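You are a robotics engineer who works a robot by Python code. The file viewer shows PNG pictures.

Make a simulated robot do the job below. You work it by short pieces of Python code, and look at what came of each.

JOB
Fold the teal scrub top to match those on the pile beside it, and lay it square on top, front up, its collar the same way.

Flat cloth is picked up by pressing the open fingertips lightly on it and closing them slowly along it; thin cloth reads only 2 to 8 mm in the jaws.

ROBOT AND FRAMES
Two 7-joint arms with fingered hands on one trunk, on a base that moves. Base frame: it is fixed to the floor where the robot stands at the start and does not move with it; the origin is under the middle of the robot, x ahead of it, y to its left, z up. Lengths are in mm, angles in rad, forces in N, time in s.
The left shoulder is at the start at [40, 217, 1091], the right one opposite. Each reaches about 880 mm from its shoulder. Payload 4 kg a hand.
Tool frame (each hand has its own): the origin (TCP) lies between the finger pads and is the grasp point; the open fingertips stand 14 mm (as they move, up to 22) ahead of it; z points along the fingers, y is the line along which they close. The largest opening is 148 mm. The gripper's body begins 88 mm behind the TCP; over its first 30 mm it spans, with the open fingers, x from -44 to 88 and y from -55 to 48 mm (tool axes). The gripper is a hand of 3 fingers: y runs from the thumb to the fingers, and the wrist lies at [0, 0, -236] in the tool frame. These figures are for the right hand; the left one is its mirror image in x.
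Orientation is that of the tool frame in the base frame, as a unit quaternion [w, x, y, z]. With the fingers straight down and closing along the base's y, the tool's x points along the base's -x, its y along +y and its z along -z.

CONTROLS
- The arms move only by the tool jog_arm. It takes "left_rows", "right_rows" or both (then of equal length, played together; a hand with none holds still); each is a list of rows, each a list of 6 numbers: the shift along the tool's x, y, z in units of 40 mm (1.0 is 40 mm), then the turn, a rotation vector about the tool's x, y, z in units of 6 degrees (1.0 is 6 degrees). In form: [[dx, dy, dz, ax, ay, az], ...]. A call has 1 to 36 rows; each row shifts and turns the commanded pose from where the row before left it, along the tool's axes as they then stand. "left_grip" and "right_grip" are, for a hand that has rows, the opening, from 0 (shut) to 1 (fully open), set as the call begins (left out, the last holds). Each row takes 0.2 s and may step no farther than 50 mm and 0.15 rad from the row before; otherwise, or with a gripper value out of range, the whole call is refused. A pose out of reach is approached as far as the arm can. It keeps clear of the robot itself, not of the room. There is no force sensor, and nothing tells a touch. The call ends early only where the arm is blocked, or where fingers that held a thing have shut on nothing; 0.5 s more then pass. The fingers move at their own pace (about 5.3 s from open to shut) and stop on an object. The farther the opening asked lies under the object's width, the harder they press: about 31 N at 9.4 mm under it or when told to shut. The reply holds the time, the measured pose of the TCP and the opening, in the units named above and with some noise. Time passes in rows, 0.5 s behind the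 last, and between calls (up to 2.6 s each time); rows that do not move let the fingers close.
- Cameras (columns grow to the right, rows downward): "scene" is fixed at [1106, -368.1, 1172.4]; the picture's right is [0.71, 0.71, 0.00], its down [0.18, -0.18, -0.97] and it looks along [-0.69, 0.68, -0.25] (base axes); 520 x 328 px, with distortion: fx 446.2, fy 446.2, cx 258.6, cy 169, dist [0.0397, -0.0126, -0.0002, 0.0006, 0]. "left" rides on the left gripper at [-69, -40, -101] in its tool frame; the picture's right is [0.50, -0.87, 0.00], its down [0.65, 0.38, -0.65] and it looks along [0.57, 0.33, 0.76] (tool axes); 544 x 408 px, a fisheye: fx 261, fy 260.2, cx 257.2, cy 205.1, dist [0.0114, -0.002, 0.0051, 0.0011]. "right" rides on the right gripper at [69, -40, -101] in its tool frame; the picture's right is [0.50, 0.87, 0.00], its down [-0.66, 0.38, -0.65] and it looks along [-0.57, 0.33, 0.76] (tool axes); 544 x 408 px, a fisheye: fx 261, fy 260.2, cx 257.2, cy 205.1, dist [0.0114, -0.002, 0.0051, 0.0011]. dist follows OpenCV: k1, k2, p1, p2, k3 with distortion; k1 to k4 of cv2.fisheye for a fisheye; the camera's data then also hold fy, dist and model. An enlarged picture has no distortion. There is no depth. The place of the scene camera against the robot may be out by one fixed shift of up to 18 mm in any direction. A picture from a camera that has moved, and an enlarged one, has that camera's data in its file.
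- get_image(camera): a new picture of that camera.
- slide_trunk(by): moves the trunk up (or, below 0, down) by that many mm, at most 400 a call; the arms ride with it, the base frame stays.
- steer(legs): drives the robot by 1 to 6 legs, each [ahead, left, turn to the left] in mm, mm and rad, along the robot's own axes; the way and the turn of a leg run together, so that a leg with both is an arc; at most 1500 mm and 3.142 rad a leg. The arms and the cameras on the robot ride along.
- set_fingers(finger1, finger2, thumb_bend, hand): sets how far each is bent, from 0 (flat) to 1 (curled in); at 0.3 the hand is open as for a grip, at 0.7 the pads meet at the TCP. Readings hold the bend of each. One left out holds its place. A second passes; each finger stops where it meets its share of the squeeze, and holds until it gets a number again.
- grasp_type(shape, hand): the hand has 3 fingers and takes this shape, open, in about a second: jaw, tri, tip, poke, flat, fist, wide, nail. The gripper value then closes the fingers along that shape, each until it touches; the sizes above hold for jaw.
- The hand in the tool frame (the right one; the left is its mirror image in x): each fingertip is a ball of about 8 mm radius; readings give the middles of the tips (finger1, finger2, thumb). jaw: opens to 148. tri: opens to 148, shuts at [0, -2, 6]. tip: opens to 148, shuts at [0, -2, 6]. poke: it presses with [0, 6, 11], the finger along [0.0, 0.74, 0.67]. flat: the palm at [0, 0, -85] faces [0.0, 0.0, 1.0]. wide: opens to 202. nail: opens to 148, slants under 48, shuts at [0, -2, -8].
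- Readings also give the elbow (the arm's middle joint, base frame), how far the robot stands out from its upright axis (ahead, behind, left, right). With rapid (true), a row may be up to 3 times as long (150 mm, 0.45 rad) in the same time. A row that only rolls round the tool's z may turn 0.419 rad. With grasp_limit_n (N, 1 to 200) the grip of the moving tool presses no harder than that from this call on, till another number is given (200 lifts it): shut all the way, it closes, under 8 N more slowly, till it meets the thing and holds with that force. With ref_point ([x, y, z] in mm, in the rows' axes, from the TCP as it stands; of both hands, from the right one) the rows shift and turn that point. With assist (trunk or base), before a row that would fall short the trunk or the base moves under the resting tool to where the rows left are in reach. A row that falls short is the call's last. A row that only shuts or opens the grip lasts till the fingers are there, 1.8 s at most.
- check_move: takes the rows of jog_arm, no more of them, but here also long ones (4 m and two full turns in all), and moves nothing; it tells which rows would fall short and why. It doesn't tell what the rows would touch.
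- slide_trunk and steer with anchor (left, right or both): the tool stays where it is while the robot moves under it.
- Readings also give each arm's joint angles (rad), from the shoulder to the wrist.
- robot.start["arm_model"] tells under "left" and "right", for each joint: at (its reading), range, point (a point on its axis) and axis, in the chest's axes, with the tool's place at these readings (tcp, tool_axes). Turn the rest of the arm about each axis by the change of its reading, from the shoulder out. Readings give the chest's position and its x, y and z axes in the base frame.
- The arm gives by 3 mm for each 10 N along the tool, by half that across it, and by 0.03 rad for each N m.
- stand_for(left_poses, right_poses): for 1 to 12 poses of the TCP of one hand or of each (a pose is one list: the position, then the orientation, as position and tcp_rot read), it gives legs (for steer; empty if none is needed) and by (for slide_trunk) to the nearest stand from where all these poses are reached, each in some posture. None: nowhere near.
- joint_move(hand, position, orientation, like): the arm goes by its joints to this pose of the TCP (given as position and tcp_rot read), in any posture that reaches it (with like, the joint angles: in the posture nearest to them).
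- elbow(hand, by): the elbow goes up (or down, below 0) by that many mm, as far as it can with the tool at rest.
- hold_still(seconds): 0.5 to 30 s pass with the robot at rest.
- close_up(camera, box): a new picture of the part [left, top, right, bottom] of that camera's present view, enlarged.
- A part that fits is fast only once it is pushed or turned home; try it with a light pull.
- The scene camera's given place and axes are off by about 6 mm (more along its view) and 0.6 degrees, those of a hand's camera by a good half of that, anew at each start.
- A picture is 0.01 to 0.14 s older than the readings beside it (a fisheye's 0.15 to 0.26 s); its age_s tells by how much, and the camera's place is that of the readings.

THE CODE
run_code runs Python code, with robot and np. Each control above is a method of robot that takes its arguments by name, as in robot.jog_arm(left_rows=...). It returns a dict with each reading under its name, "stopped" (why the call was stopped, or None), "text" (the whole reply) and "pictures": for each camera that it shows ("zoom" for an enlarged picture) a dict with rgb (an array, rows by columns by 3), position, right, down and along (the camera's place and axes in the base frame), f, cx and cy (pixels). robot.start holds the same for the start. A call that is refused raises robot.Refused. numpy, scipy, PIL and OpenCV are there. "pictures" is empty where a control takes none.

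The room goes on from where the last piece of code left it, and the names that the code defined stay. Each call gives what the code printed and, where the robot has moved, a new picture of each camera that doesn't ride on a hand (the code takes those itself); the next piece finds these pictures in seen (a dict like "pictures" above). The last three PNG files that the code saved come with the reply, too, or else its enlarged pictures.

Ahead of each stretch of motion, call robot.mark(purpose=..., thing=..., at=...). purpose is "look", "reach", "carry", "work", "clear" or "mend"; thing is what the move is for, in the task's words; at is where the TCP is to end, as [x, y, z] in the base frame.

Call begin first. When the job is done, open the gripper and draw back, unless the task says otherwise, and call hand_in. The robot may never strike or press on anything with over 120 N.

Request:
begin()

```text
The code runs in /workdir/runs/start0.
time: 0.0
left_position: [365.5, 267.9, 1086.8]
left_tcp_rot: [0.0, -0.001, 1.0, 0.0]
left_width: 148.0
left_shape: jaw
left_bend: [0.3, 0.3, 0.3]
left_fingertips: [[-71.8, 41.0, 6.1], [71.6, 41.0, 5.4], [1.1, -81.6, 5.1]]
left_joint angles: [2.129, 0.948, -1.473, 2.021, -1.96, 2.443, -1.328]
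left_elbow: [240.0, 496.1, 1220.0]
right_position: [378.2, -60.4, 1080.0]
right_tcp_rot: [0.0, 0.0, 1.0, 0.0]
right_width: 148.0
right_shape: jaw
right_bend: [0.3, 0.3, 0.3]
right_fingertips: [[71.0, 41.5, 5.8], [-71.0, 41.5, 5.9], [-0.1, -82.5, 6.0]]
right_joint angles: [1.955, 0.384, -1.286, 1.888, -1.946, 2.33, 2.334]
right_elbow: [361.0, -327.0, 1230.0]
trunk travel left (down, up): [-261.0, 244.0]
robot x, y, heading: [0.8, -0.5, 0.0]
stands out: [460.0, 280.0, 560.0, 390.0]
chest position: [4.4, 1.1, 1090.7]
chest axes: [[1.0, 0.0, -0.004], [0.0, 1.0, -0.001], [0.004, 0.001, 1.0]]
at 0 s; pictures: scene
```

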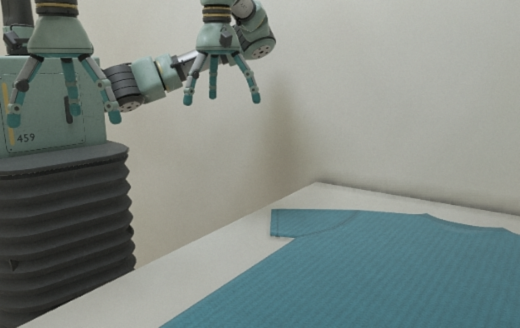

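```python
from PIL import Image
print(robot.start.keys())
print(robot.start['arm_model'])
def save(p,name,s=1):
    im=Image.fromarray(p['rgb'])
    if s!=1: im=im.resize((int(im.width*s),int(im.height*s)),Image.LANCZOS)
    im.save(name)
P0={}
for c in ['left','right','scene']:
    r=robot.get_image(camera=c)
    p=r['pictures'][c]; P0[c]=p
    print(c,{k:v for k,v in p.items() if k!='rgb'})
    save(p,c+'0.png',2)
print(r['text'])
```

```text
dict_keys(['stopped', 'text', 'time', 'left_position', 'left_tcp_rot', 'left_width', 'left_shape', 'left_bend', 'left_fingertips', 'left_joint angles', 'left_elbow', 'right_position', 'right_tcp_rot', 'right_width', 'right_shape', 'right_bend', 'right_fingertips', 'right_joint angles', 'right_elbow', 'trunk travel left (down, up)', 'robot x, y, heading', 'stands out', 'chest position', 'chest axes', 'pictures', 'arm_model'])
{'left': {'at': [2.12843, 0.94789, -1.47253, 2.02127, -1.95913, 2.44416, -1.3275], 'range': [[-1.15192, 2.96706], [-0.40143, 2.56563], [-2.56563, 2.56563], [0.03491, 2.51327], [-2.86234, 2.86234], [-2.86234, 2.86234], [-3.00197, 3.00197]], 'point': [[35.6, 145.3, 1.1], [35.6, 215.5, 1.2], [89.7, 304.4, 35.3], [235.0, 494.5, 130.4], [288.0, 431.0, 174.5], [354.9, 265.4, 236.1], [355.3, 265.5, 181.1]], 'axis': [[0.0, -1.0, -0.001], [-0.5326, -0.0008, 0.8464], [-0.4938, -0.8119, -0.3115], [0.5974, -0.0564, -0.7999], [-0.3538, 0.8766, -0.3261], [0.2038, 0.8399, 0.503], [-0.0078, -0.0014, 1.0]], 'slides': [False, False, False, False, False, False, False], 'tcp': [356.7, 265.7, 0.4], 'tool_axes': [[-1.0, -0.001, -0.0078], [-0.001, 1.0, 0.0014], [0.0078, 0.0014, -1.0]]}, 'right': {'at': [1.95547, 0.3838, -1.28701, 1.88862, -1.94534, 2.32984, 2.33351], 'range': [[-1.15192, 2.96706], [-0.40143, 2.56563], [-2.56563, 2.56563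], [0.03491, 2.51327], [-2.86234, 2.86234], [-2.86234, 2.86234], [-3.00197, 3.00197]], 'point': [[35.6, -147.5, 0.8], [35.6, -217.6, 0.8], [129.6, -258.7, 39.2], [355.8, -327.8, 140.9], [377.7, -244.6, 178.3], [367.7, -62.8, 228.7], [368.1, -62.8, 173.7]], 'axis': [[0.0, -1.0, -0.001], [0.379, 0.0009, -0.9254], [0.858, -0.3749, 0.3511], [-0.4609, -0.2605, 0.8484], [-0.0529, 0.9623, 0.2667], [-0.5944, 0.6267, -0.5039], [0.0076, 0.0012, -1.0]], 'slides': [False, False, False, False, False, False, False], 'tcp': [369.5, -62.5, -7.0], 'tool_axes': [[-1.0, 0.0, -0.0076], [0.0, 1.0, 0.0012], [0.0076, 0.0012, -1.0]]}}
left {'position': array([ 434. ,  228.9, 1188.2]), 'right': array([-5.001e-01, -8.660e-01,  6.000e-04]), 'down': array([-0.6555,  0.3789,  0.6533]), 'along': array([-0.566 ,  0.3263, -0.7571]), 'f': 261.0, 'cx': 257.2, 'cy': 205.1, 'fy': 260.2, 'dist': array([ 0.0114, -0.002 ,  0.0051,  0.0011]), 'model': 'fisheye', 'age_s': 0.221}
right {'position': array([ 309.6,  -98.8, 1180.6]), 'right': array([-0.4991,  0.8665, -0.0012]), 'down': array([0.6555, 0.3785, 0.6536]), 'along': array([ 0.5668,  0.3255, -0.7568]), 'f': 261.0, 'cx': 257.2, 'cy': 205.1, 'fy': 260.2, 'dist': array([ 0.0114, -0.002 ,  0.0051,  0.0011]), 'model': 'fisheye', 'age_s': 0.225}
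scene {'position': array([1106. , -368.1, 1172.4]), 'right': array([0.7061, 0.7081, 0.    ]), 'down': array([ 0.1788, -0.1783, -0.9676]), 'along': array([-0.6852,  0.6832, -0.2525]), 'f': 446.2, 'cx': 258.6, 'cy': 169.0, 'fy': 446.2, 'dist': array([ 0.0397, -0.0126, -0.0002,  0.0006,  0.    ]), 'model': 'radial', 'age_s': 0.086}
taken
at 0 s; pictures: left0.png, right0.png, scene0.png
```

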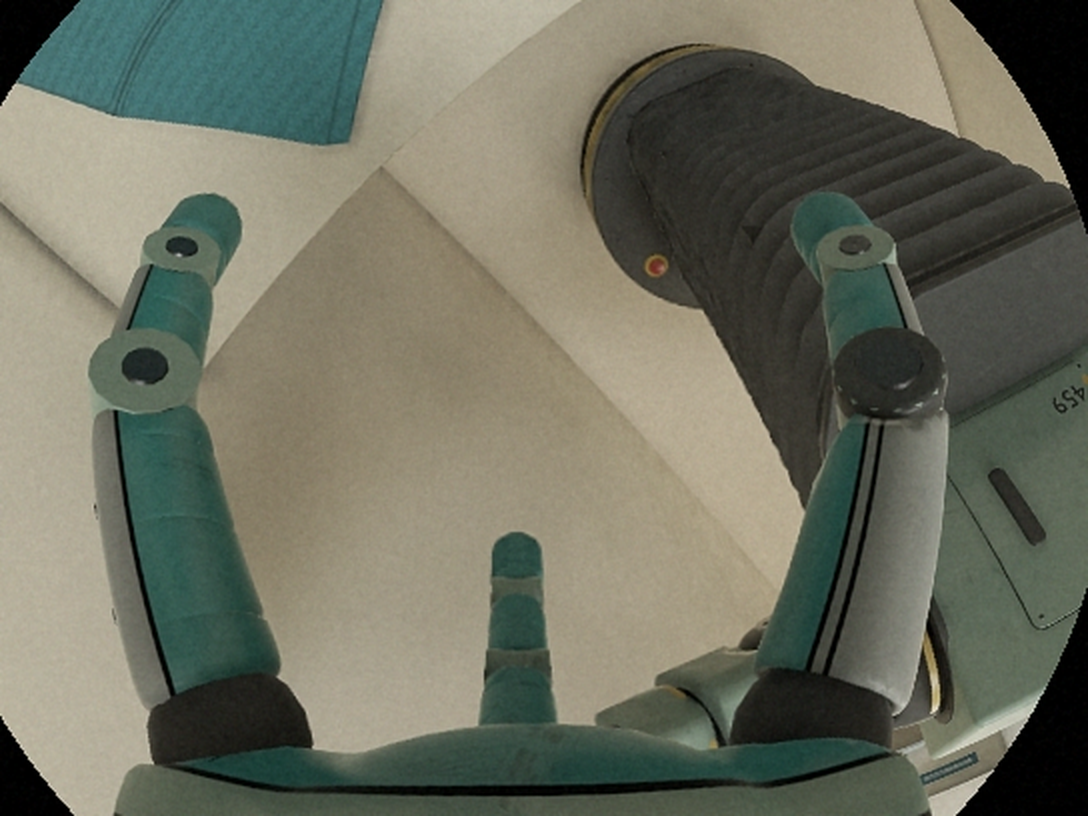

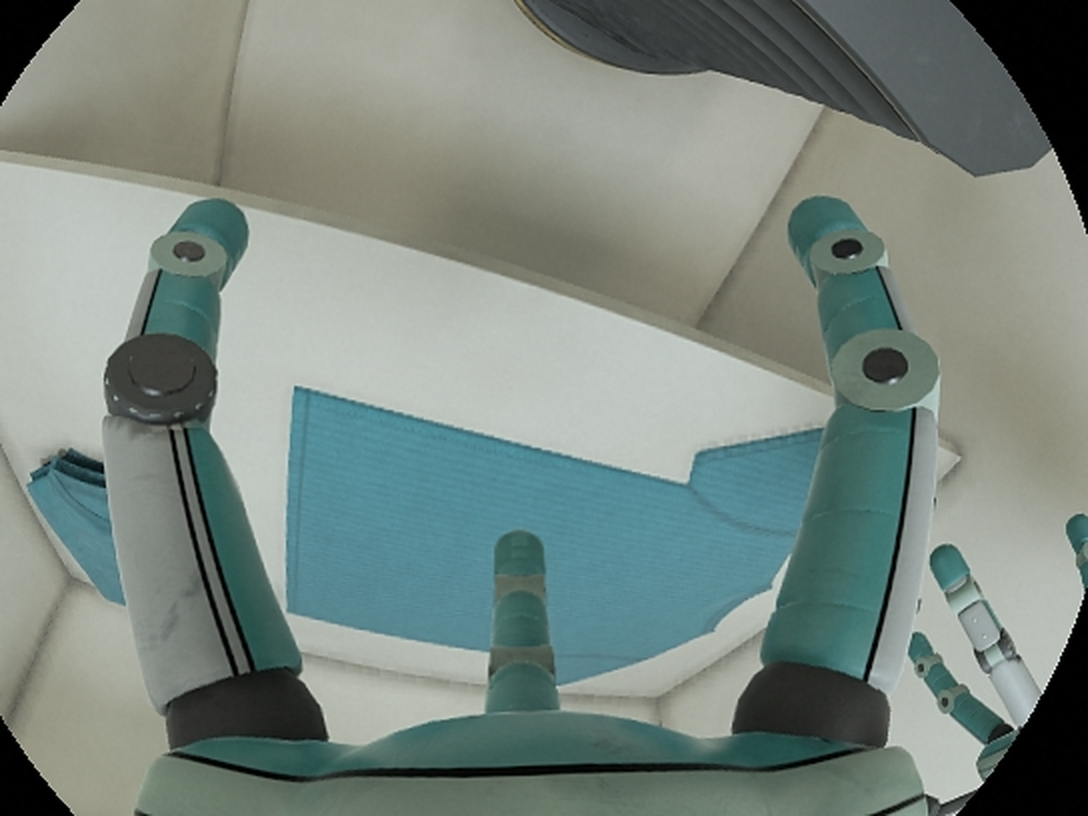

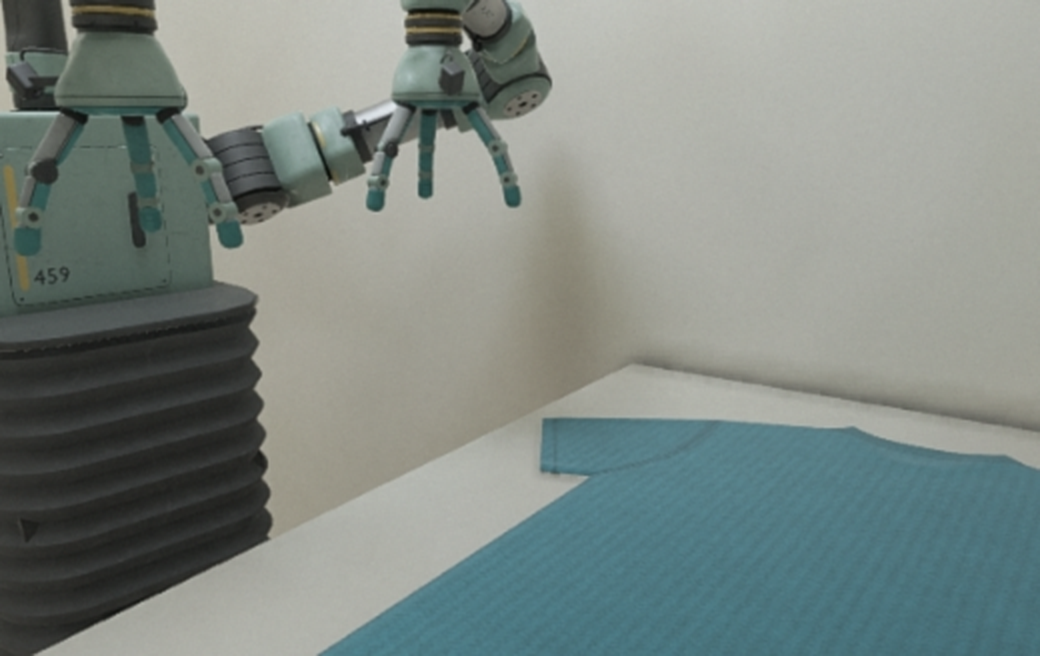

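```python
import cv2
from scipy.spatial.transform import Rotation as Rot
def camR(p):
    R=np.array([p['right'],p['down'],p['along']],float)
    u,s,vt=np.linalg.svd(R); return u@vt
def proj(p,X):
    X=np.asarray(X,float); sh=X.shape[:-1]; X=X.reshape(-1,3)
    c=(X-np.array(p['position']))@camR(p).T
    f=p['f']; fy=p.get('fy',f); m=p.get('model')
    if m=='fisheye':
        r=np.hypot(c[:,0],c[:,1]); th=np.arctan2(r,c[:,2]); k=p['dist']
        td=th*(1+k[0]*th**2+k[1]*th**4+k[2]*th**6+k[3]*th**8)
        x=c[:,0]/np.maximum(r,1e-9)*td; y=c[:,1]/np.maximum(r,1e-9)*td
        bad=th>1.35
    else:
        z=np.where(c[:,2]>1e-6,c[:,2],1e-6)
        x=c[:,0]/z; y=c[:,1]/z; r2=x*x+y*y; bad=(c[:,2]<=0)|(r2>1.5)
        if m=='radial':
            k=p['dist']; g=1+k[0]*r2+k[1]*r2**2+k[4]*r2**3
            x,y=x*g+2*k[2]*x*y+k[3]*(r2+2*x*x), y*g+k[2]*(r2+2*y*y)+2*k[3]*x*y
    uv=np.stack([f*x+p['cx'],fy*y+p['cy']],1); uv[bad]=-1e4
    return uv.reshape(sh+(2,))
def ray(p,u,v):
    f=p['f']; fy=p.get('fy',f); m=p.get('model')
    x=(u-p['cx'])/f; y=(v-p['cy'])/fy
    if m=='fisheye':
        td=np.hypot(x,y); k=p['dist']; th=td
        for i in range(30): th=td/(1+k[0]*th**2+k[1]*th**4+k[2]*th**6+k[3]*th**8)
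        d=np.array([x/max(td,1e-9)*np.sin(th),y/max(td,1e-9)*np.sin(th),np.cos(th)])
    else:
        if m=='radial':
            q=cv2.undistortPoints(np.array([[[u,v]]],float),np.array([[f,0,p['cx']],[0,fy,p['cy']],[0,0,1]]),np.array(p['dist']))[0,0]
            x,y=q
        d=np.array([x,y,1.]); d/=np.linalg.norm(d)
    return camR(p).T@d
def onz(p,u,v,z):
    d=ray(p,u,v); o=np.array(p['position']); return o+d*(z-o[2])/d[2]
def tri(obs):
    A=np.zeros((3,3)); b=np.zeros(3)
    for p,u,v in obs:
        d=ray(p,u,v); M=np.eye(3)-np.outer(d,d); A+=M; b+=M@np.array(p['position'])
    X=np.linalg.solve(A,b)
    return X,[np.round(proj(p,X)-[u,v],1) for p,u,v in obs]
L,R_,S=P0['left'],P0['right'],P0['scene']
h=lambda a:(a+0.5)/2-0.5
print('sleeve top corner',tri([(L,h(350),h(143)),(S,h(543),h(418))]))
print('sleeve low corner',tri([(R_,h(695),h(452)),(S,h(541),h(472))]))
print('armpit',tri([(R_,h(689),h(484)),(S,h(588),h(476))]))
print('shoulder seam',tri([(L,h(117),h(115)),(S,h(718),h(421))]))
print('table corner',tri([(R_,h(961),h(458)),(S,h(633),h(364))]))
print('collar',tri([(R_,h(772),h(587)),(S,h(853),h(428))]))
print('collar2',tri([(R_,h(714),h(631)),(S,h(1005),h(457))]))
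z=robot.close_up(camera='right',box=[0,200,110,320]); save(z['pictures']['zoom'],'z1.png')
z=robot.close_up(camera='scene',box=[340,180,520,290]); save(z['pictures']['zoom'],'z2.png')
```

```text
sleeve top corner (array([428.70238398, 358.27402594, 818.65235334]), [array([4.6, 0.1]), array([ 2.7, -0.8])])
sleeve low corner (array([533.5645154 , 239.02575228, 819.61825124]), [array([-0.9, -1.7]), array([ 1.2, -1.6])])
armpit (array([572.54814512, 266.53286412, 820.02958137]), [array([-1.1, -2.1]), array([ 1.4, -2.1])])
shoulder seam (array([576.33703065, 497.27754572, 819.88554357]), [array([ 4. , -0.7]), array([ 2.3, -1.8])])
table corner (array([351.2955223 , 620.21827236, 816.23826636]), [array([-0.6, -1.1]), array([ 0.5, -1.1])])
collar (array([694.36317428, 581.16599573, 817.83187509]), [array([-0.2, -0.5]), array([ 0.3, -0.7])])
collar2 (array([844.14419236, 604.86112039, 819.17660351]), [array([-0.1, -0.3]), array([ 0.2, -0.5])])
at 0 s; pictures: z1.png, z2.png
```

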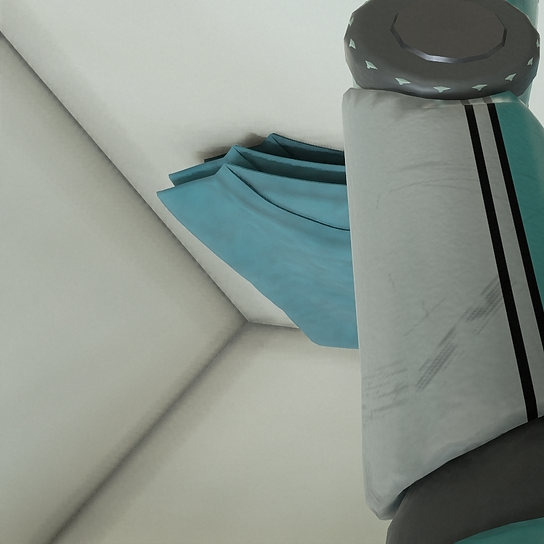

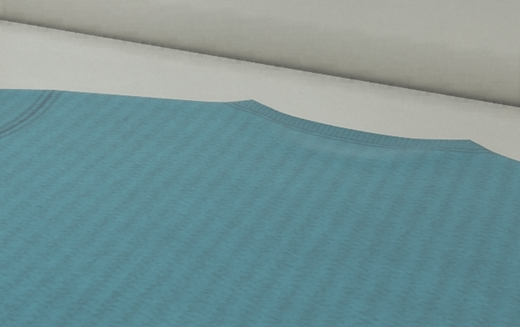

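```python
def ortho(p,z=818,x0=250,x1=1350,y0=-750,y1=750,s=0.8,grid=100,name=None):
    # picture: up = +x, left = +y
    W=int((y1-y0)*s); H=int((x1-x0)*s)
    ys=y1-(np.arange(W)+.5)/s; xs=x1-(np.arange(H)+.5)/s
    X=np.stack([np.repeat(xs[:,None],W,1),np.repeat(ys[None],H,0),np.full((H,W),z)],-1)
    uv=proj(p,X).astype(np.float32)
    im=cv2.remap(p['rgb'],uv[...,0],uv[...,1],cv2.INTER_CUBIC)
    im=np.ascontiguousarray(im)
    if grid:
        ov=im.copy()
        for x in range(int(np.ceil(x0/grid))*grid,int(x1)+1,grid):
            r=int((x1-x)*s); cv2.line(ov,(0,r),(W,r),(255,255,0),1); cv2.putText(im,str(x),(2,r-2),0,0.4,(255,0,0),1); cv2.putText(ov,str(x),(2,r-2),0,0.4,(255,0,0),1)
        for y in range(int(np.ceil(y0/grid))*grid,int(y1)+1,grid):
            c=int((y1-y)*s); cv2.line(ov,(c,0),(c,H),(255,255,0),1); cv2.putText(im,str(y),(c+2,12),0,0.4,(255,0,0),1); cv2.putText(ov,str(y),(c+2,12),0,0.4,(255,0,0),1)
        im=cv2.addWeighted(im,0.7,ov,0.3,0)
    if name: Image.fromarray(im).save(name)
    return im
ortho(R_,name='o1.png'); ortho(S,name='o2.png'); ortho(L,name='o3.png')
```

```text
at 0 s; pictures: o1.png, o2.png, o3.png
```

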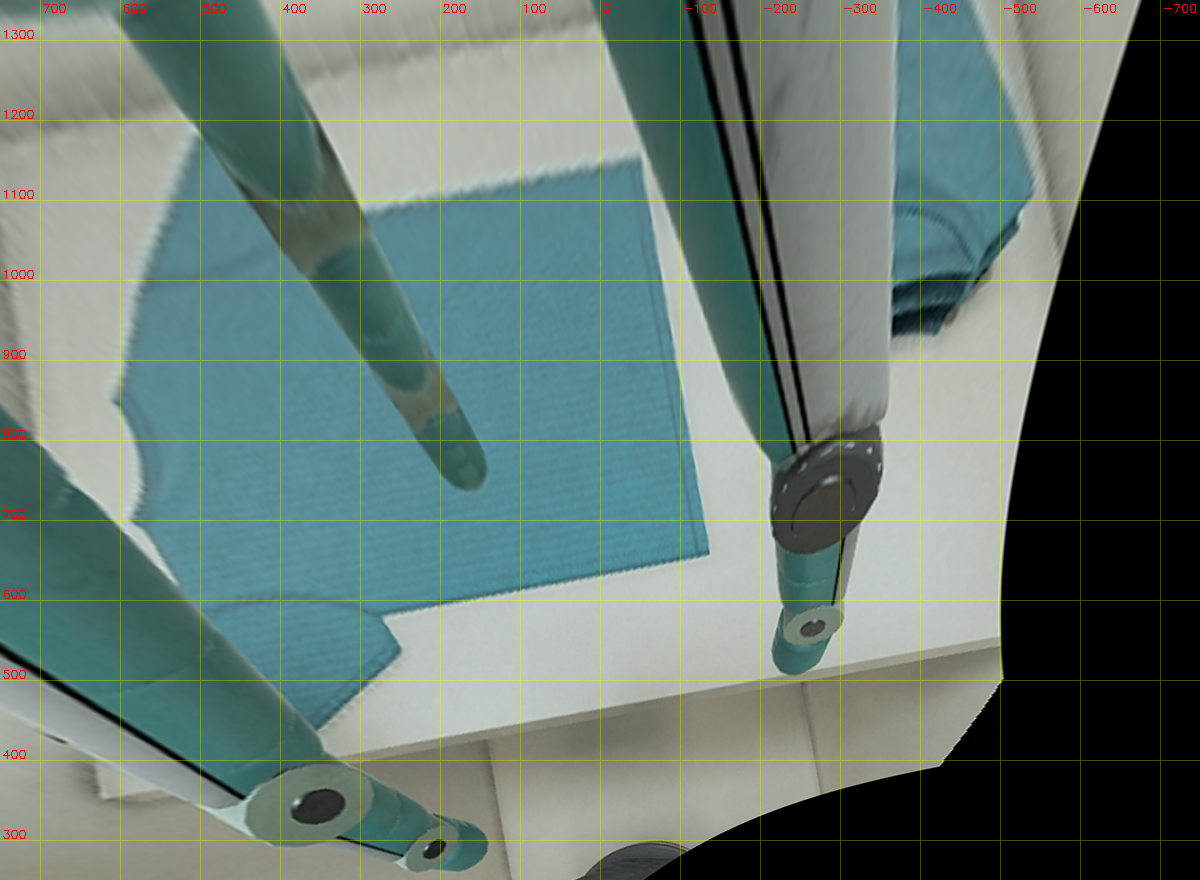

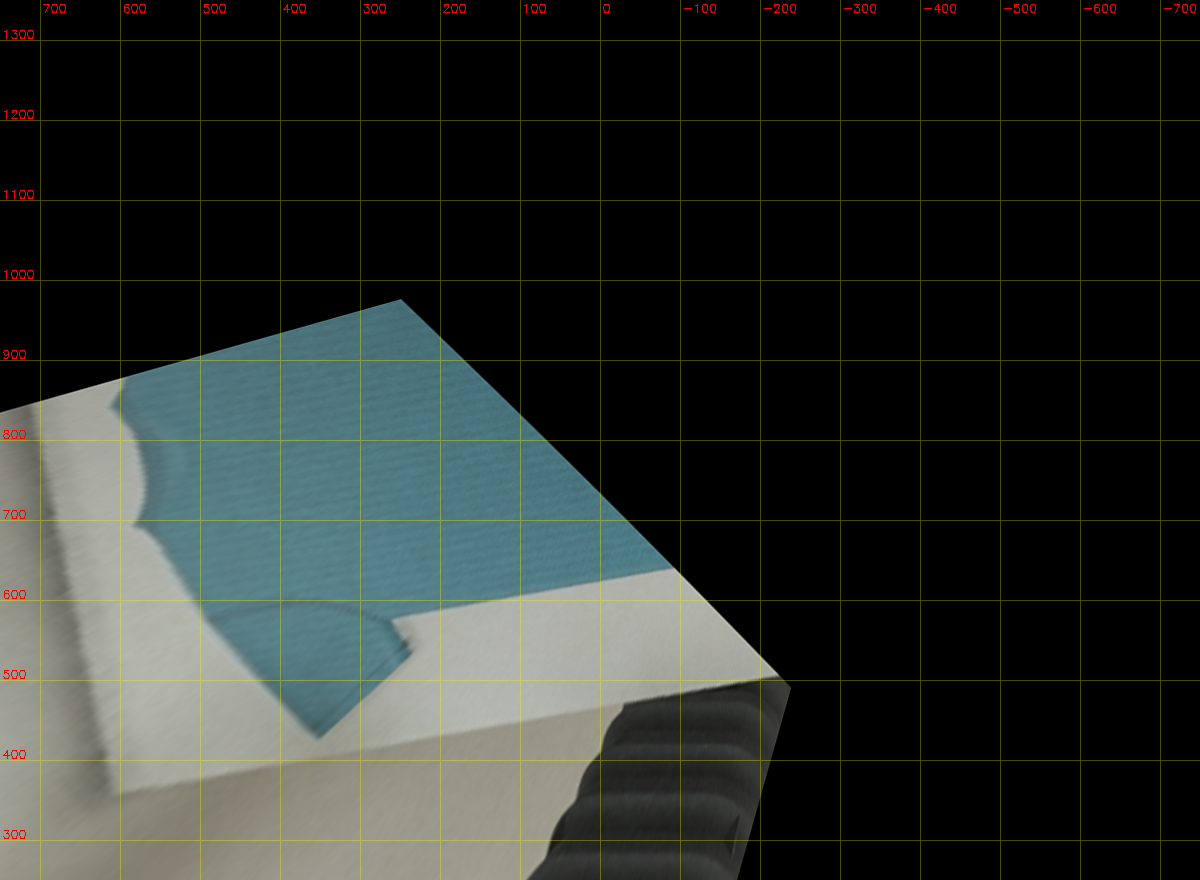

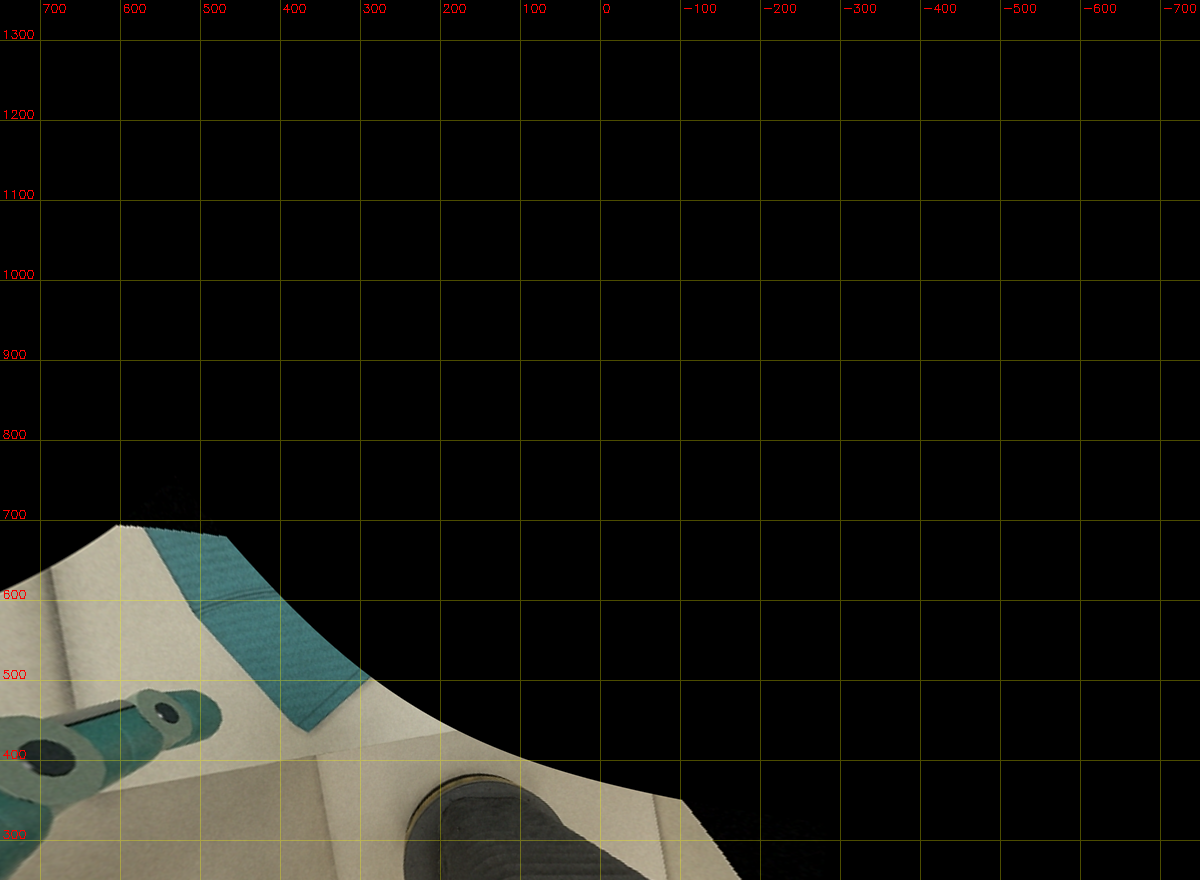

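```python
ortho(L,z=0,x0=-600,x1=1000,y0=-800,y1=900,s=0.6,name='o1.png')
ortho(R_,z=0,x0=-600,x1=1000,y0=-1000,y1=900,s=0.6,name='o2.png')
z=robot.close_up(camera='scene',box=[0,40,200,328]); save(z['pictures']['zoom'],'z2.png',2); ZS=z['pictures']['zoom']; print({k:v for k,v in ZS.items() if k!='rgb'},ZS['rgb'].shape)
for (u,v) in [(257,295),(270,520),(200,283),(213,115)]:
    d=ray(S,h(u),h(v)); o=np.array(S['position'])
    print((u,v),[np.round(o+d*(y-o[1])/d[1]) for y in (100,150,200)])
```

```text
{'position': array([1106. , -368.1, 1172.4]), 'right': array([0.7061, 0.7081, 0.    ]), 'down': array([ 0.1788, -0.1783, -0.9676]), 'along': array([-0.6852,  0.6832, -0.2525]), 'f': 509.5, 'cx': 306.2, 'cy': 146.7, 'age_s': 0.086} (327, 520, 3)
(257, 295) [array([239., 100., 974.]), array([146., 150., 953.]), array([ 54., 200., 932.])]
(270, 520) [array([230., 100., 707.]), array([137., 150., 657.]), array([ 43., 200., 608.])]
(200, 283) [array([106., 100., 969.]), array([ -0., 150., 947.]), array([-107.,  200.,  926.])]
(213, 115) [array([ 175.,  100., 1161.]), array([  75.,  150., 1160.]), array([ -24.,  200., 1159.])]
at 0 s; pictures: o1.png, o2.png, z2.png
```

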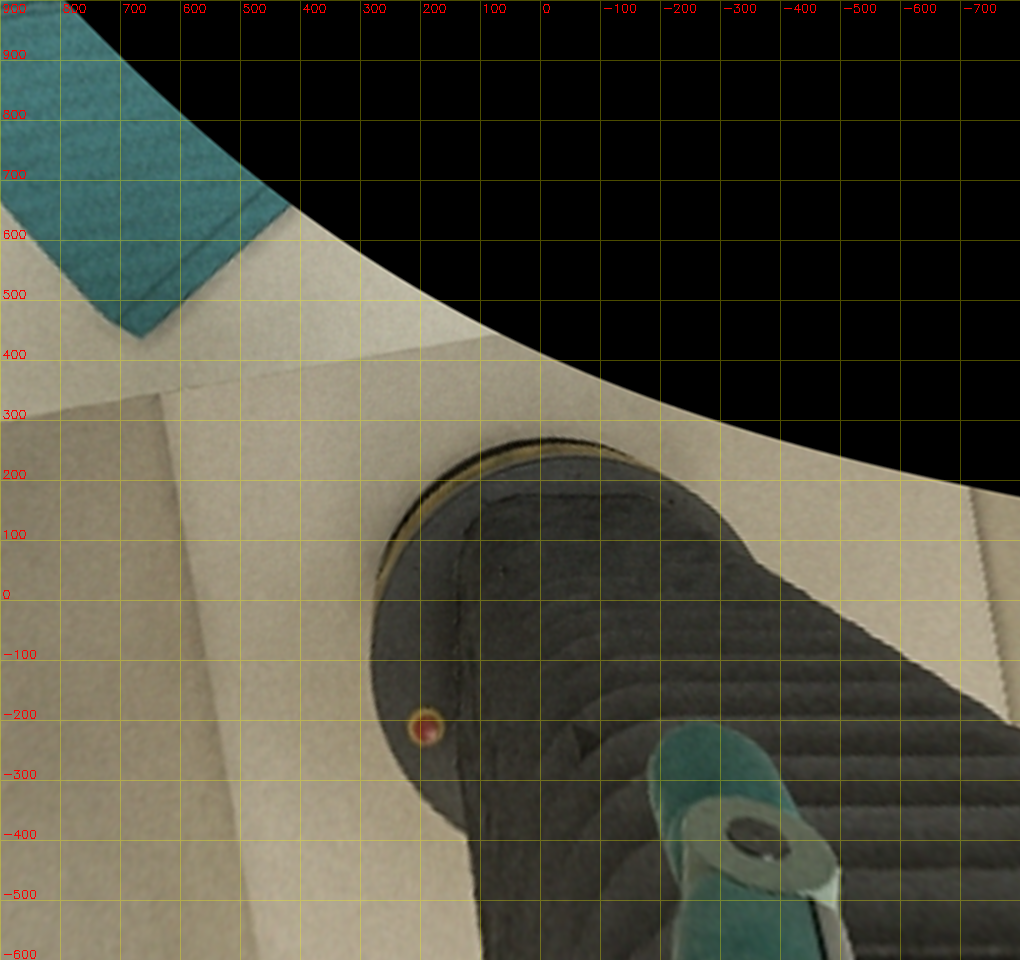

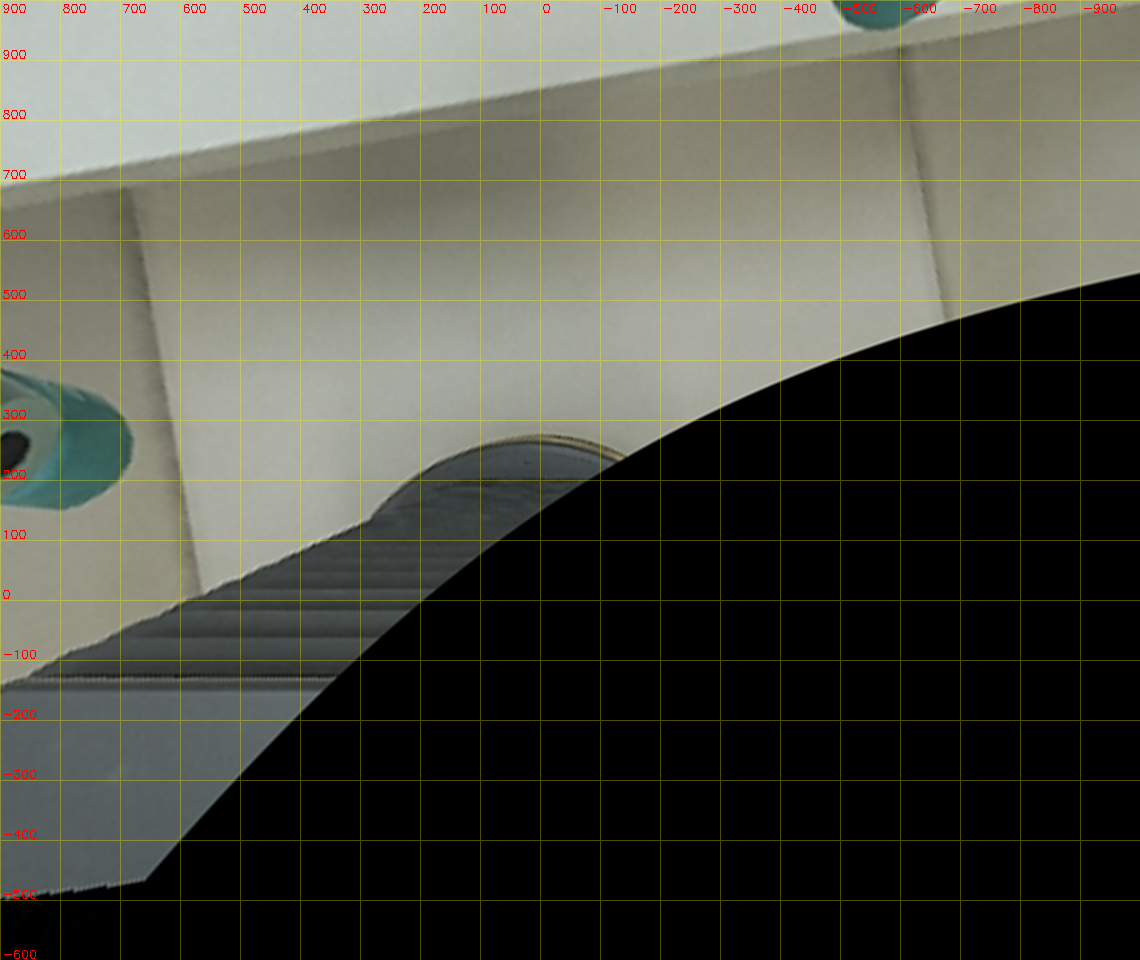

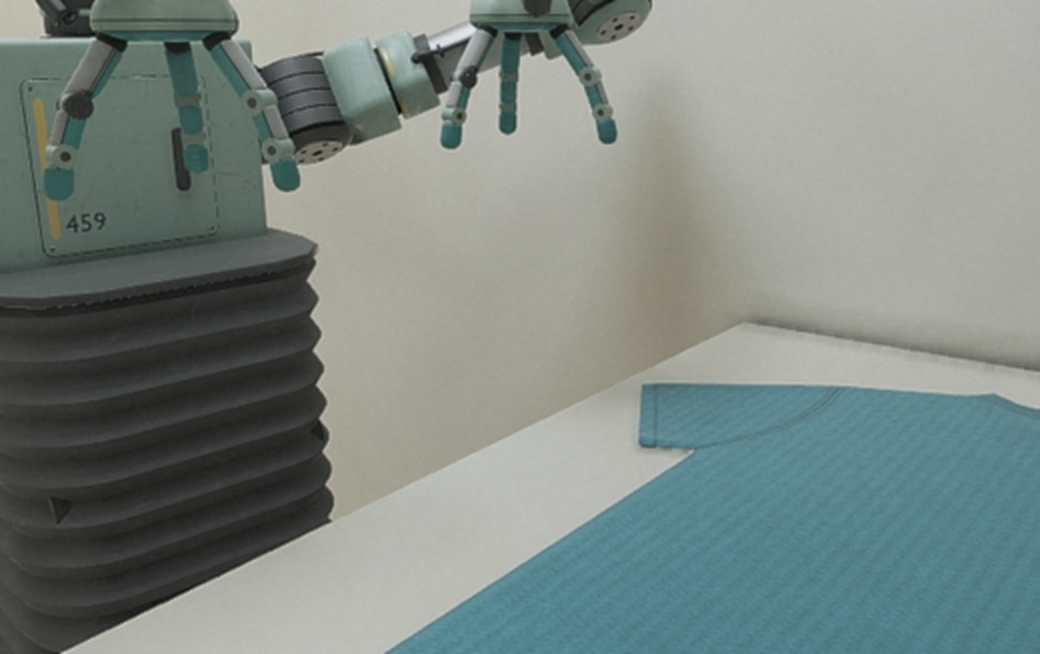

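```python
for (u,v) in [(100,298),(200,281),(280,266)]:
    d=ray(ZS,h(u),h(v)); o=np.array(ZS['position'])
    # plane from right cam: x = 309.6-0.372*(1180.6-z)
    t=(309.6-0.372*(1180.6-o[2])-o[0])/(d[0]-0.372*d[2]); print(np.round(o+t*d))
E=[onz(R_,h(u),h(v),817) for u,v in [(5,162),(150,187),(330,231),(500,276),(700,341),(820,391),(961,458)]]
E=np.array(E); print(E.round())
k=np.polyfit(E[:,1],E[:,0],1); print(k,np.degrees(np.arctan(-k[0])))
E=[onz(S,h(u),h(v),817) for u,v in [(35,655),(270,540),(450,454),(633,364)]]
E=np.array(E); print(E.round())
k=np.polyfit(E[:,1],E[:,0],1); print(k,np.degrees(np.arctan(-k[0])))
E=[onz(L,h(u),h(v),817) for u,v in [(210,358),(300,250),(380,167),(480,75),(578,2)]]
E=np.array(E); print(E.round())
k=np.polyfit(E[:,1],E[:,0],1); print(k,np.degrees(np.arctan(-k[0])))
```

```text
[226. -92. 955.]
[226.  -8. 955.]
[226.  68. 956.]
[[ 554. -494.  817.]
 [ 522. -315.  817.]
 [ 496. -153.  817.]
 [ 469.  -21.  817.]
 [ 433.  156.  817.]
 [ 407.  309.  817.]
 [ 352.  626.  817.]]
[-1.82397210e-01  4.64701294e+02] 10.336957440455292
[[ 505. -222.  817.]
 [ 471.  -30.  817.]
 [ 433.  203.  817.]
 [ 359.  608.  817.]]
[-1.75540744e-01  4.66332484e+02] 9.956304439122384
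[[362. 610. 817.]
 [389. 452. 817.]
 [405. 357. 817.]
 [423. 262. 817.]
 [436. 181. 817.]]
[-1.73734712e-01  4.67908337e+02] 9.855888980860644
at 0 s; pictures: none, as the robot has not moved
```

```python
TH=0.176
RT=Rot.from_euler('z',TH).as_matrix()   # table axes (u: into the table, v: left) in the base frame
def T2B(p): return RT@np.array(p,float)
def B2T(p): return RT.T@np.array(p,float)
def tp(p):
    q=dict(p)
    for k in ('position','right','down','along'): q[k]=B2T(p[k])
    return q
ST=dict(robot.start)
def upd(r):
    for k,v in r.items():
        if k not in('pictures','text'): ST[k]=v
    return r
def show():
    b=ST['robot x, y, heading']
    print('t',ST['time'],'base uv',B2T([b[0],b[1],0])[:2].round(),'head',round(b[2]-TH,3),'out',ST['stands out'],'chest z',ST['chest position'][2],'stopped',ST['stopped'])
    for hd in('left','right'):
        print(hd,B2T(ST[hd+'_position']).round(1),'w',ST[hd+'_width'],'elbow',B2T(ST[hd+'_elbow']).round(),'q',ST[hd+'_joint angles'])
def pic(c):
    return tp(robot.get_image(camera=c)['pictures'][c])
robot.mark(purpose='reach',thing='teal scrub top',at=list(T2B([565,208,1087])))
r=upd(robot.steer(legs=[[204.5,-42.2,TH]])); print(r['text']); show()
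R1=pic('right'); L1=pic('left')
save(R1,'r.png',2); ortho(R1,x0=400,x1=1400,y0=-800,y1=600,name='o1.png'); ortho(L1,x0=400,x1=1400,y0=-800,y1=600,name='o2.png')
```

```text
time: 2.3
left_position: [517.8, 304.0, 1086.3]
left_tcp_rot: [-0.002, -0.089, 0.996, -0.001]
left_width: 148.0
left_shape: jaw
left_bend: [0.3, 0.3, 0.3]
left_fingertips: [[-71.8, 41.0, 6.1], [71.6, 41.0, 5.4], [1.1, -81.6, 5.1]]
left_joint angles: [2.128, 0.948, -1.473, 2.019, -1.958, 2.443, -1.328]
left_elbow: [353.0, 506.0, 1219.0]
right_position: [588.6, -17.1, 1079.4]
right_tcp_rot: [-0.002, -0.088, 0.996, -0.001]
right_width: 148.0
right_shape: jaw
right_bend: [0.3, 0.3, 0.3]
right_fingertips: [[71.0, 41.5, 5.8], [-71.0, 41.5, 5.9], [-0.1, -82.5, 6.0]]
right_joint angles: [1.955, 0.384, -1.288, 1.887, -1.944, 2.33, 2.332]
right_elbow: [617.0, -282.0, 1230.0]
trunk travel left (down, up): [-261.0, 244.0]
robot x, y, heading: [205.9, -27.1, 0.179]
stands out: [460.0, 280.0, 560.0, 390.0]
chest position: [209.5, -22.3, 1090.6]
chest axes: [[0.9842, 0.177, -0.005], [-0.177, 0.9842, -0.0008], [0.0048, 0.0016, 1.0]]
t 2.3 base uv [198. -63.] head 0.003 out [460.0, 280.0, 560.0, 390.0] chest z 1090.6 stopped None
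left [ 563.   208.6 1086.3] w 148.0 elbow [ 436.  436. 1219.] q [2.128, 0.948, -1.473, 2.019, -1.958, 2.443, -1.328]
right [ 576.5 -119.9 1079.4] w 148.0 elbow [ 558. -386. 1230.] q [1.955, 0.384, -1.288, 1.887, -1.944, 2.33, 2.332]
at 2 s; pictures: scene, r.png, o1.png, o2.png
```

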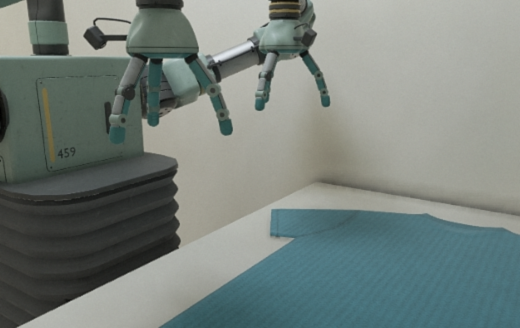

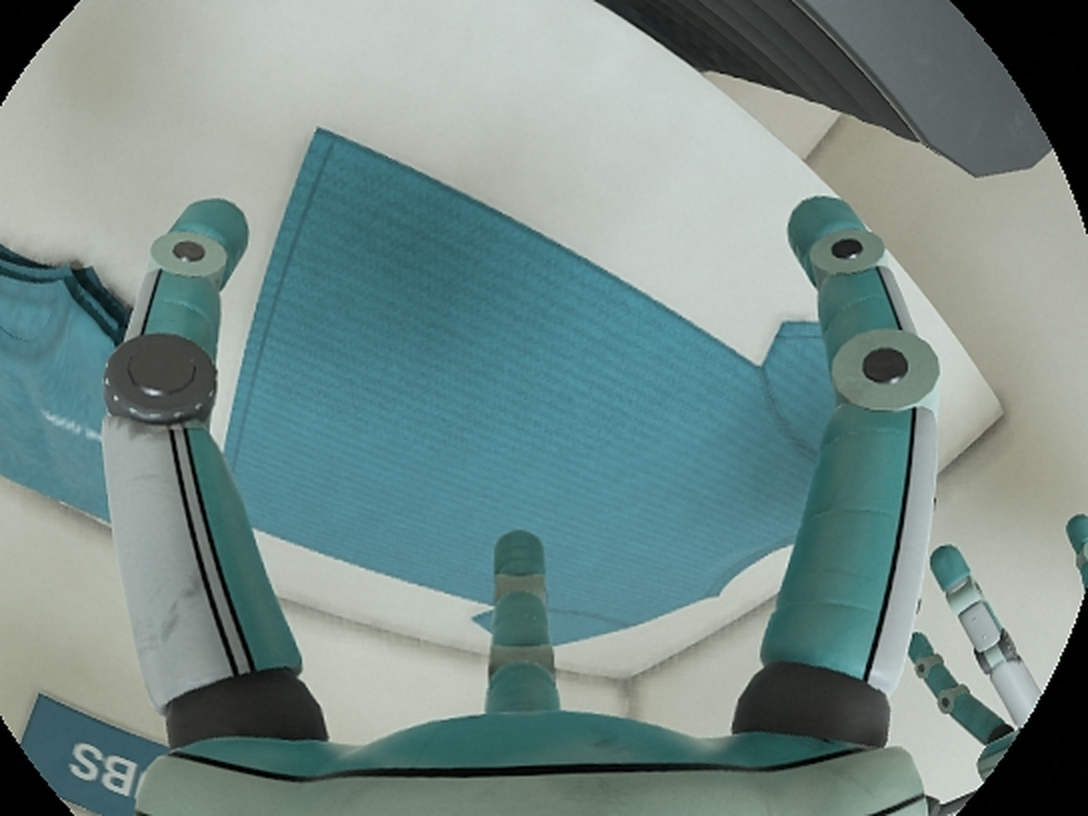

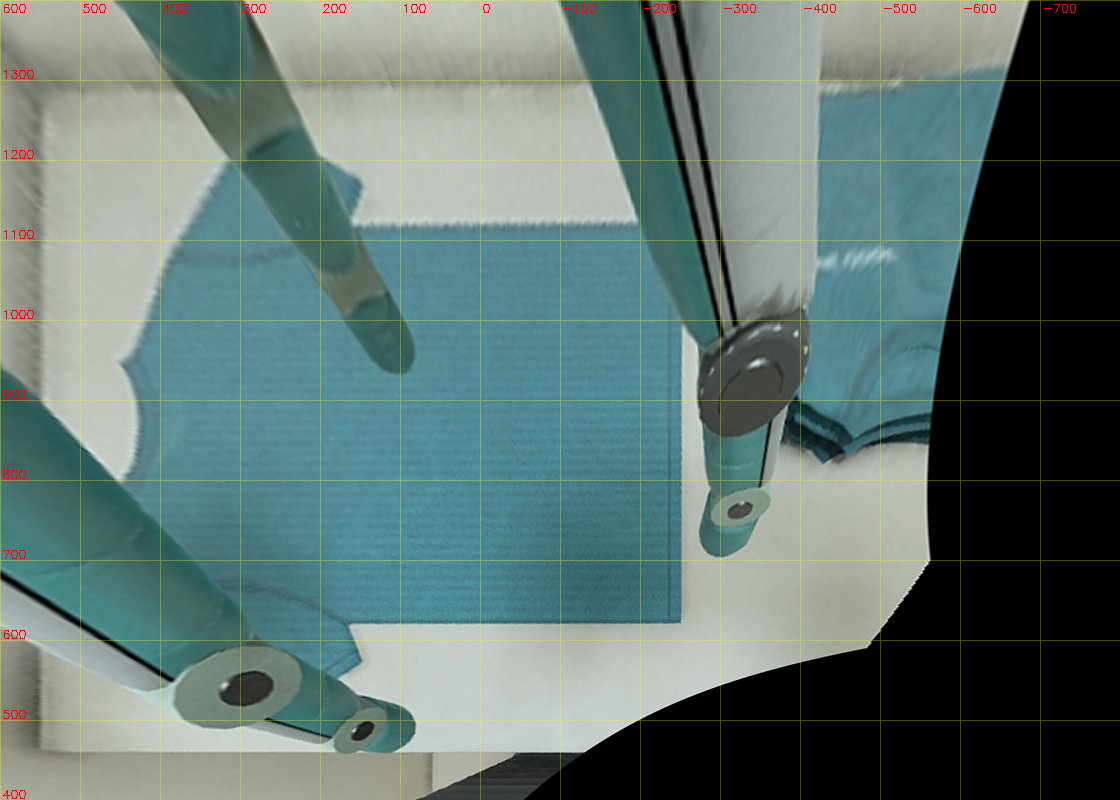

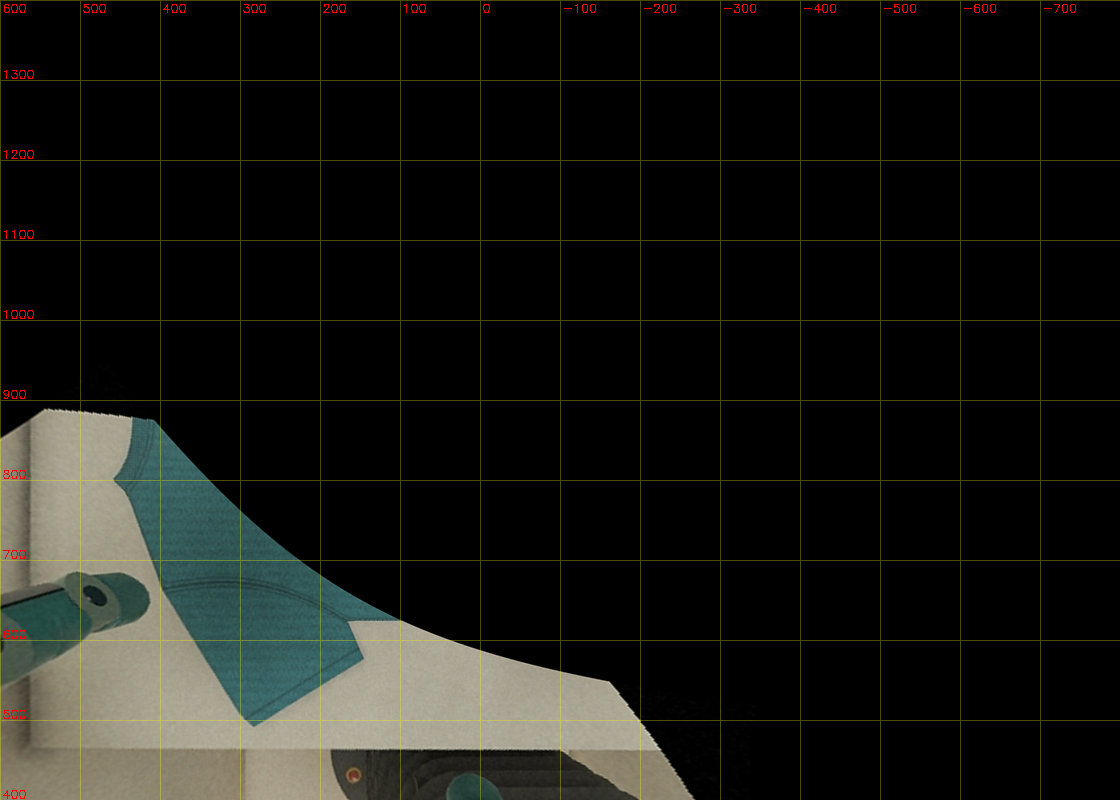

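```python
from scipy.spatial.transform import Slerp
R0=np.array([[-1,0,0],[0,1,0],[0,0,-1.]]).T
def ori(yaw=0,tilt=0,az=0):
    # fingers down, turned by yaw (deg) about the vertical, then leaned by tilt toward azimuth az (table frame)
    a=np.radians(az); ax=np.array([np.sin(a),-np.cos(a),0])
    return Rot.from_rotvec(ax*np.radians(tilt)).as_matrix()@Rot.from_euler('z',yaw,degrees=True).as_matrix()@R0
def q2R(q): return Rot.from_quat([q[1],q[2],q[3],q[0]]).as_matrix()
def R2q(R):
    q=Rot.from_matrix(R).as_quat(); return [q[3],q[0],q[1],q[2]]
def meas(hd): return B2T(ST[hd+'_position']), RT.T@q2R(ST[hd+'_tcp_rot'])
CMD={hd:meas(hd) for hd in('left','right')}
def seg(a,b,n,ease=True):
    sl=Slerp([0,1],Rot.from_matrix([a[1],b[1]])); out=[]
    for i in range(1,n+1):
        t=i/n
        if ease: t=0.5*t+0.5*(t*t*(3-2*t))
        out.append((np.array(a[0])*(1-t)+np.array(b[0])*t, sl(t).as_matrix()))
    return out
def nrows(a,b,step=38,rstep=0.115):
    d=np.linalg.norm(np.array(b[0])-a[0]); r=Rot.from_matrix(a[1].T@b[1]).magnitude()
    return int(max(1,np.ceil(d/step),np.ceil(r/rstep)))
def torows(start,poses):
    rows=[]; p,R=start
    for q,Q in poses:
        d=R.T@(np.array(q)-p)/40; w=Rot.from_matrix(R.T@Q).as_rotvec()/np.radians(6)
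        rows.append([float(x) for x in np.r_[d,w]]); p,R=np.array(q,float),Q
    return rows
def play(left=None,right=None,lg=None,rg=None,check=False,**kw):
    a={}
    if left is not None: a['left_rows']=torows(CMD['left'],left)
    if right is not None: a['right_rows']=torows(CMD['right'],right)
    if check:
        r=robot.check_move(**a); print(r['text']); return r
    if lg is not None: a['left_grip']=lg
    if rg is not None: a['right_grip']=rg
    r=upd(robot.jog_arm(**a,**kw))
    for hd,ps in(('left',left),('right',right)):
        if ps is not None:
            CMD[hd]=(np.array(ps[-1][0],float),ps[-1][1])
            m=meas(hd); print(hd,'err',(m[0]-CMD[hd][0]).round(1),'rot',np.degrees(Rot.from_matrix(m[1]@CMD[hd][1].T).as_rotvec()).round(1))
    if r['stopped']: print('STOPPED',r['stopped'])
    return r
def mark(purpose,thing,p): robot.mark(purpose=purpose,thing=thing,at=[float(x) for x in T2B(p)])
goal=(np.array([770,-450,1130.]),ori(-34,12,-5))
ps=seg(CMD['right'],goal,nrows(CMD['right'],goal)); print(len(ps))
play(right=ps,check=True)
```

```text
11
every row is in reach
right fingertips at the last pose, as now bent (base frame): [[789.0, -243.0, 1117.0], [916.0, -301.0, 1143.0], [804.0, -384.0, 1117.0]]
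at 2 s; pictures: scene
```

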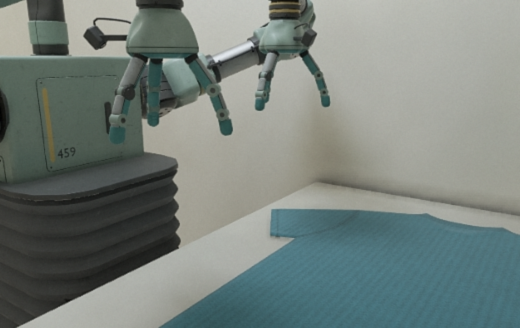

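```python
mark('look','pile of folded tops',goal[0])
r=play(right=ps); show()
R2=pic('right'); save(R2,'r.png',2)
ortho(R2,z=860,x0=700,x1=1300,y0=-800,y1=-200,s=1.6,grid=50,name='o1.png')
```

```text
right err [-1.5 -1.4  0.8] rot [ 0.2 -0.1  0. ]
t 5.2 base uv [198. -63.] head 0.003 out [660.0, 280.0, 560.0, 520.0] chest z 1090.7 stopped None
left [ 561.8  207.8 1087. ] w 148.0 elbow [ 436.  436. 1219.] q [2.128, 0.948, -1.471, 2.021, -1.958, 2.443, -1.326]
right [ 768.5 -451.4 1130.8] w 148.0 elbow [ 471. -514. 1242.] q [2.157, 0.791, -1.707, 1.141, -2.218, 2.265, 1.696]
at 5 s; pictures: scene, r.png, o1.png
```

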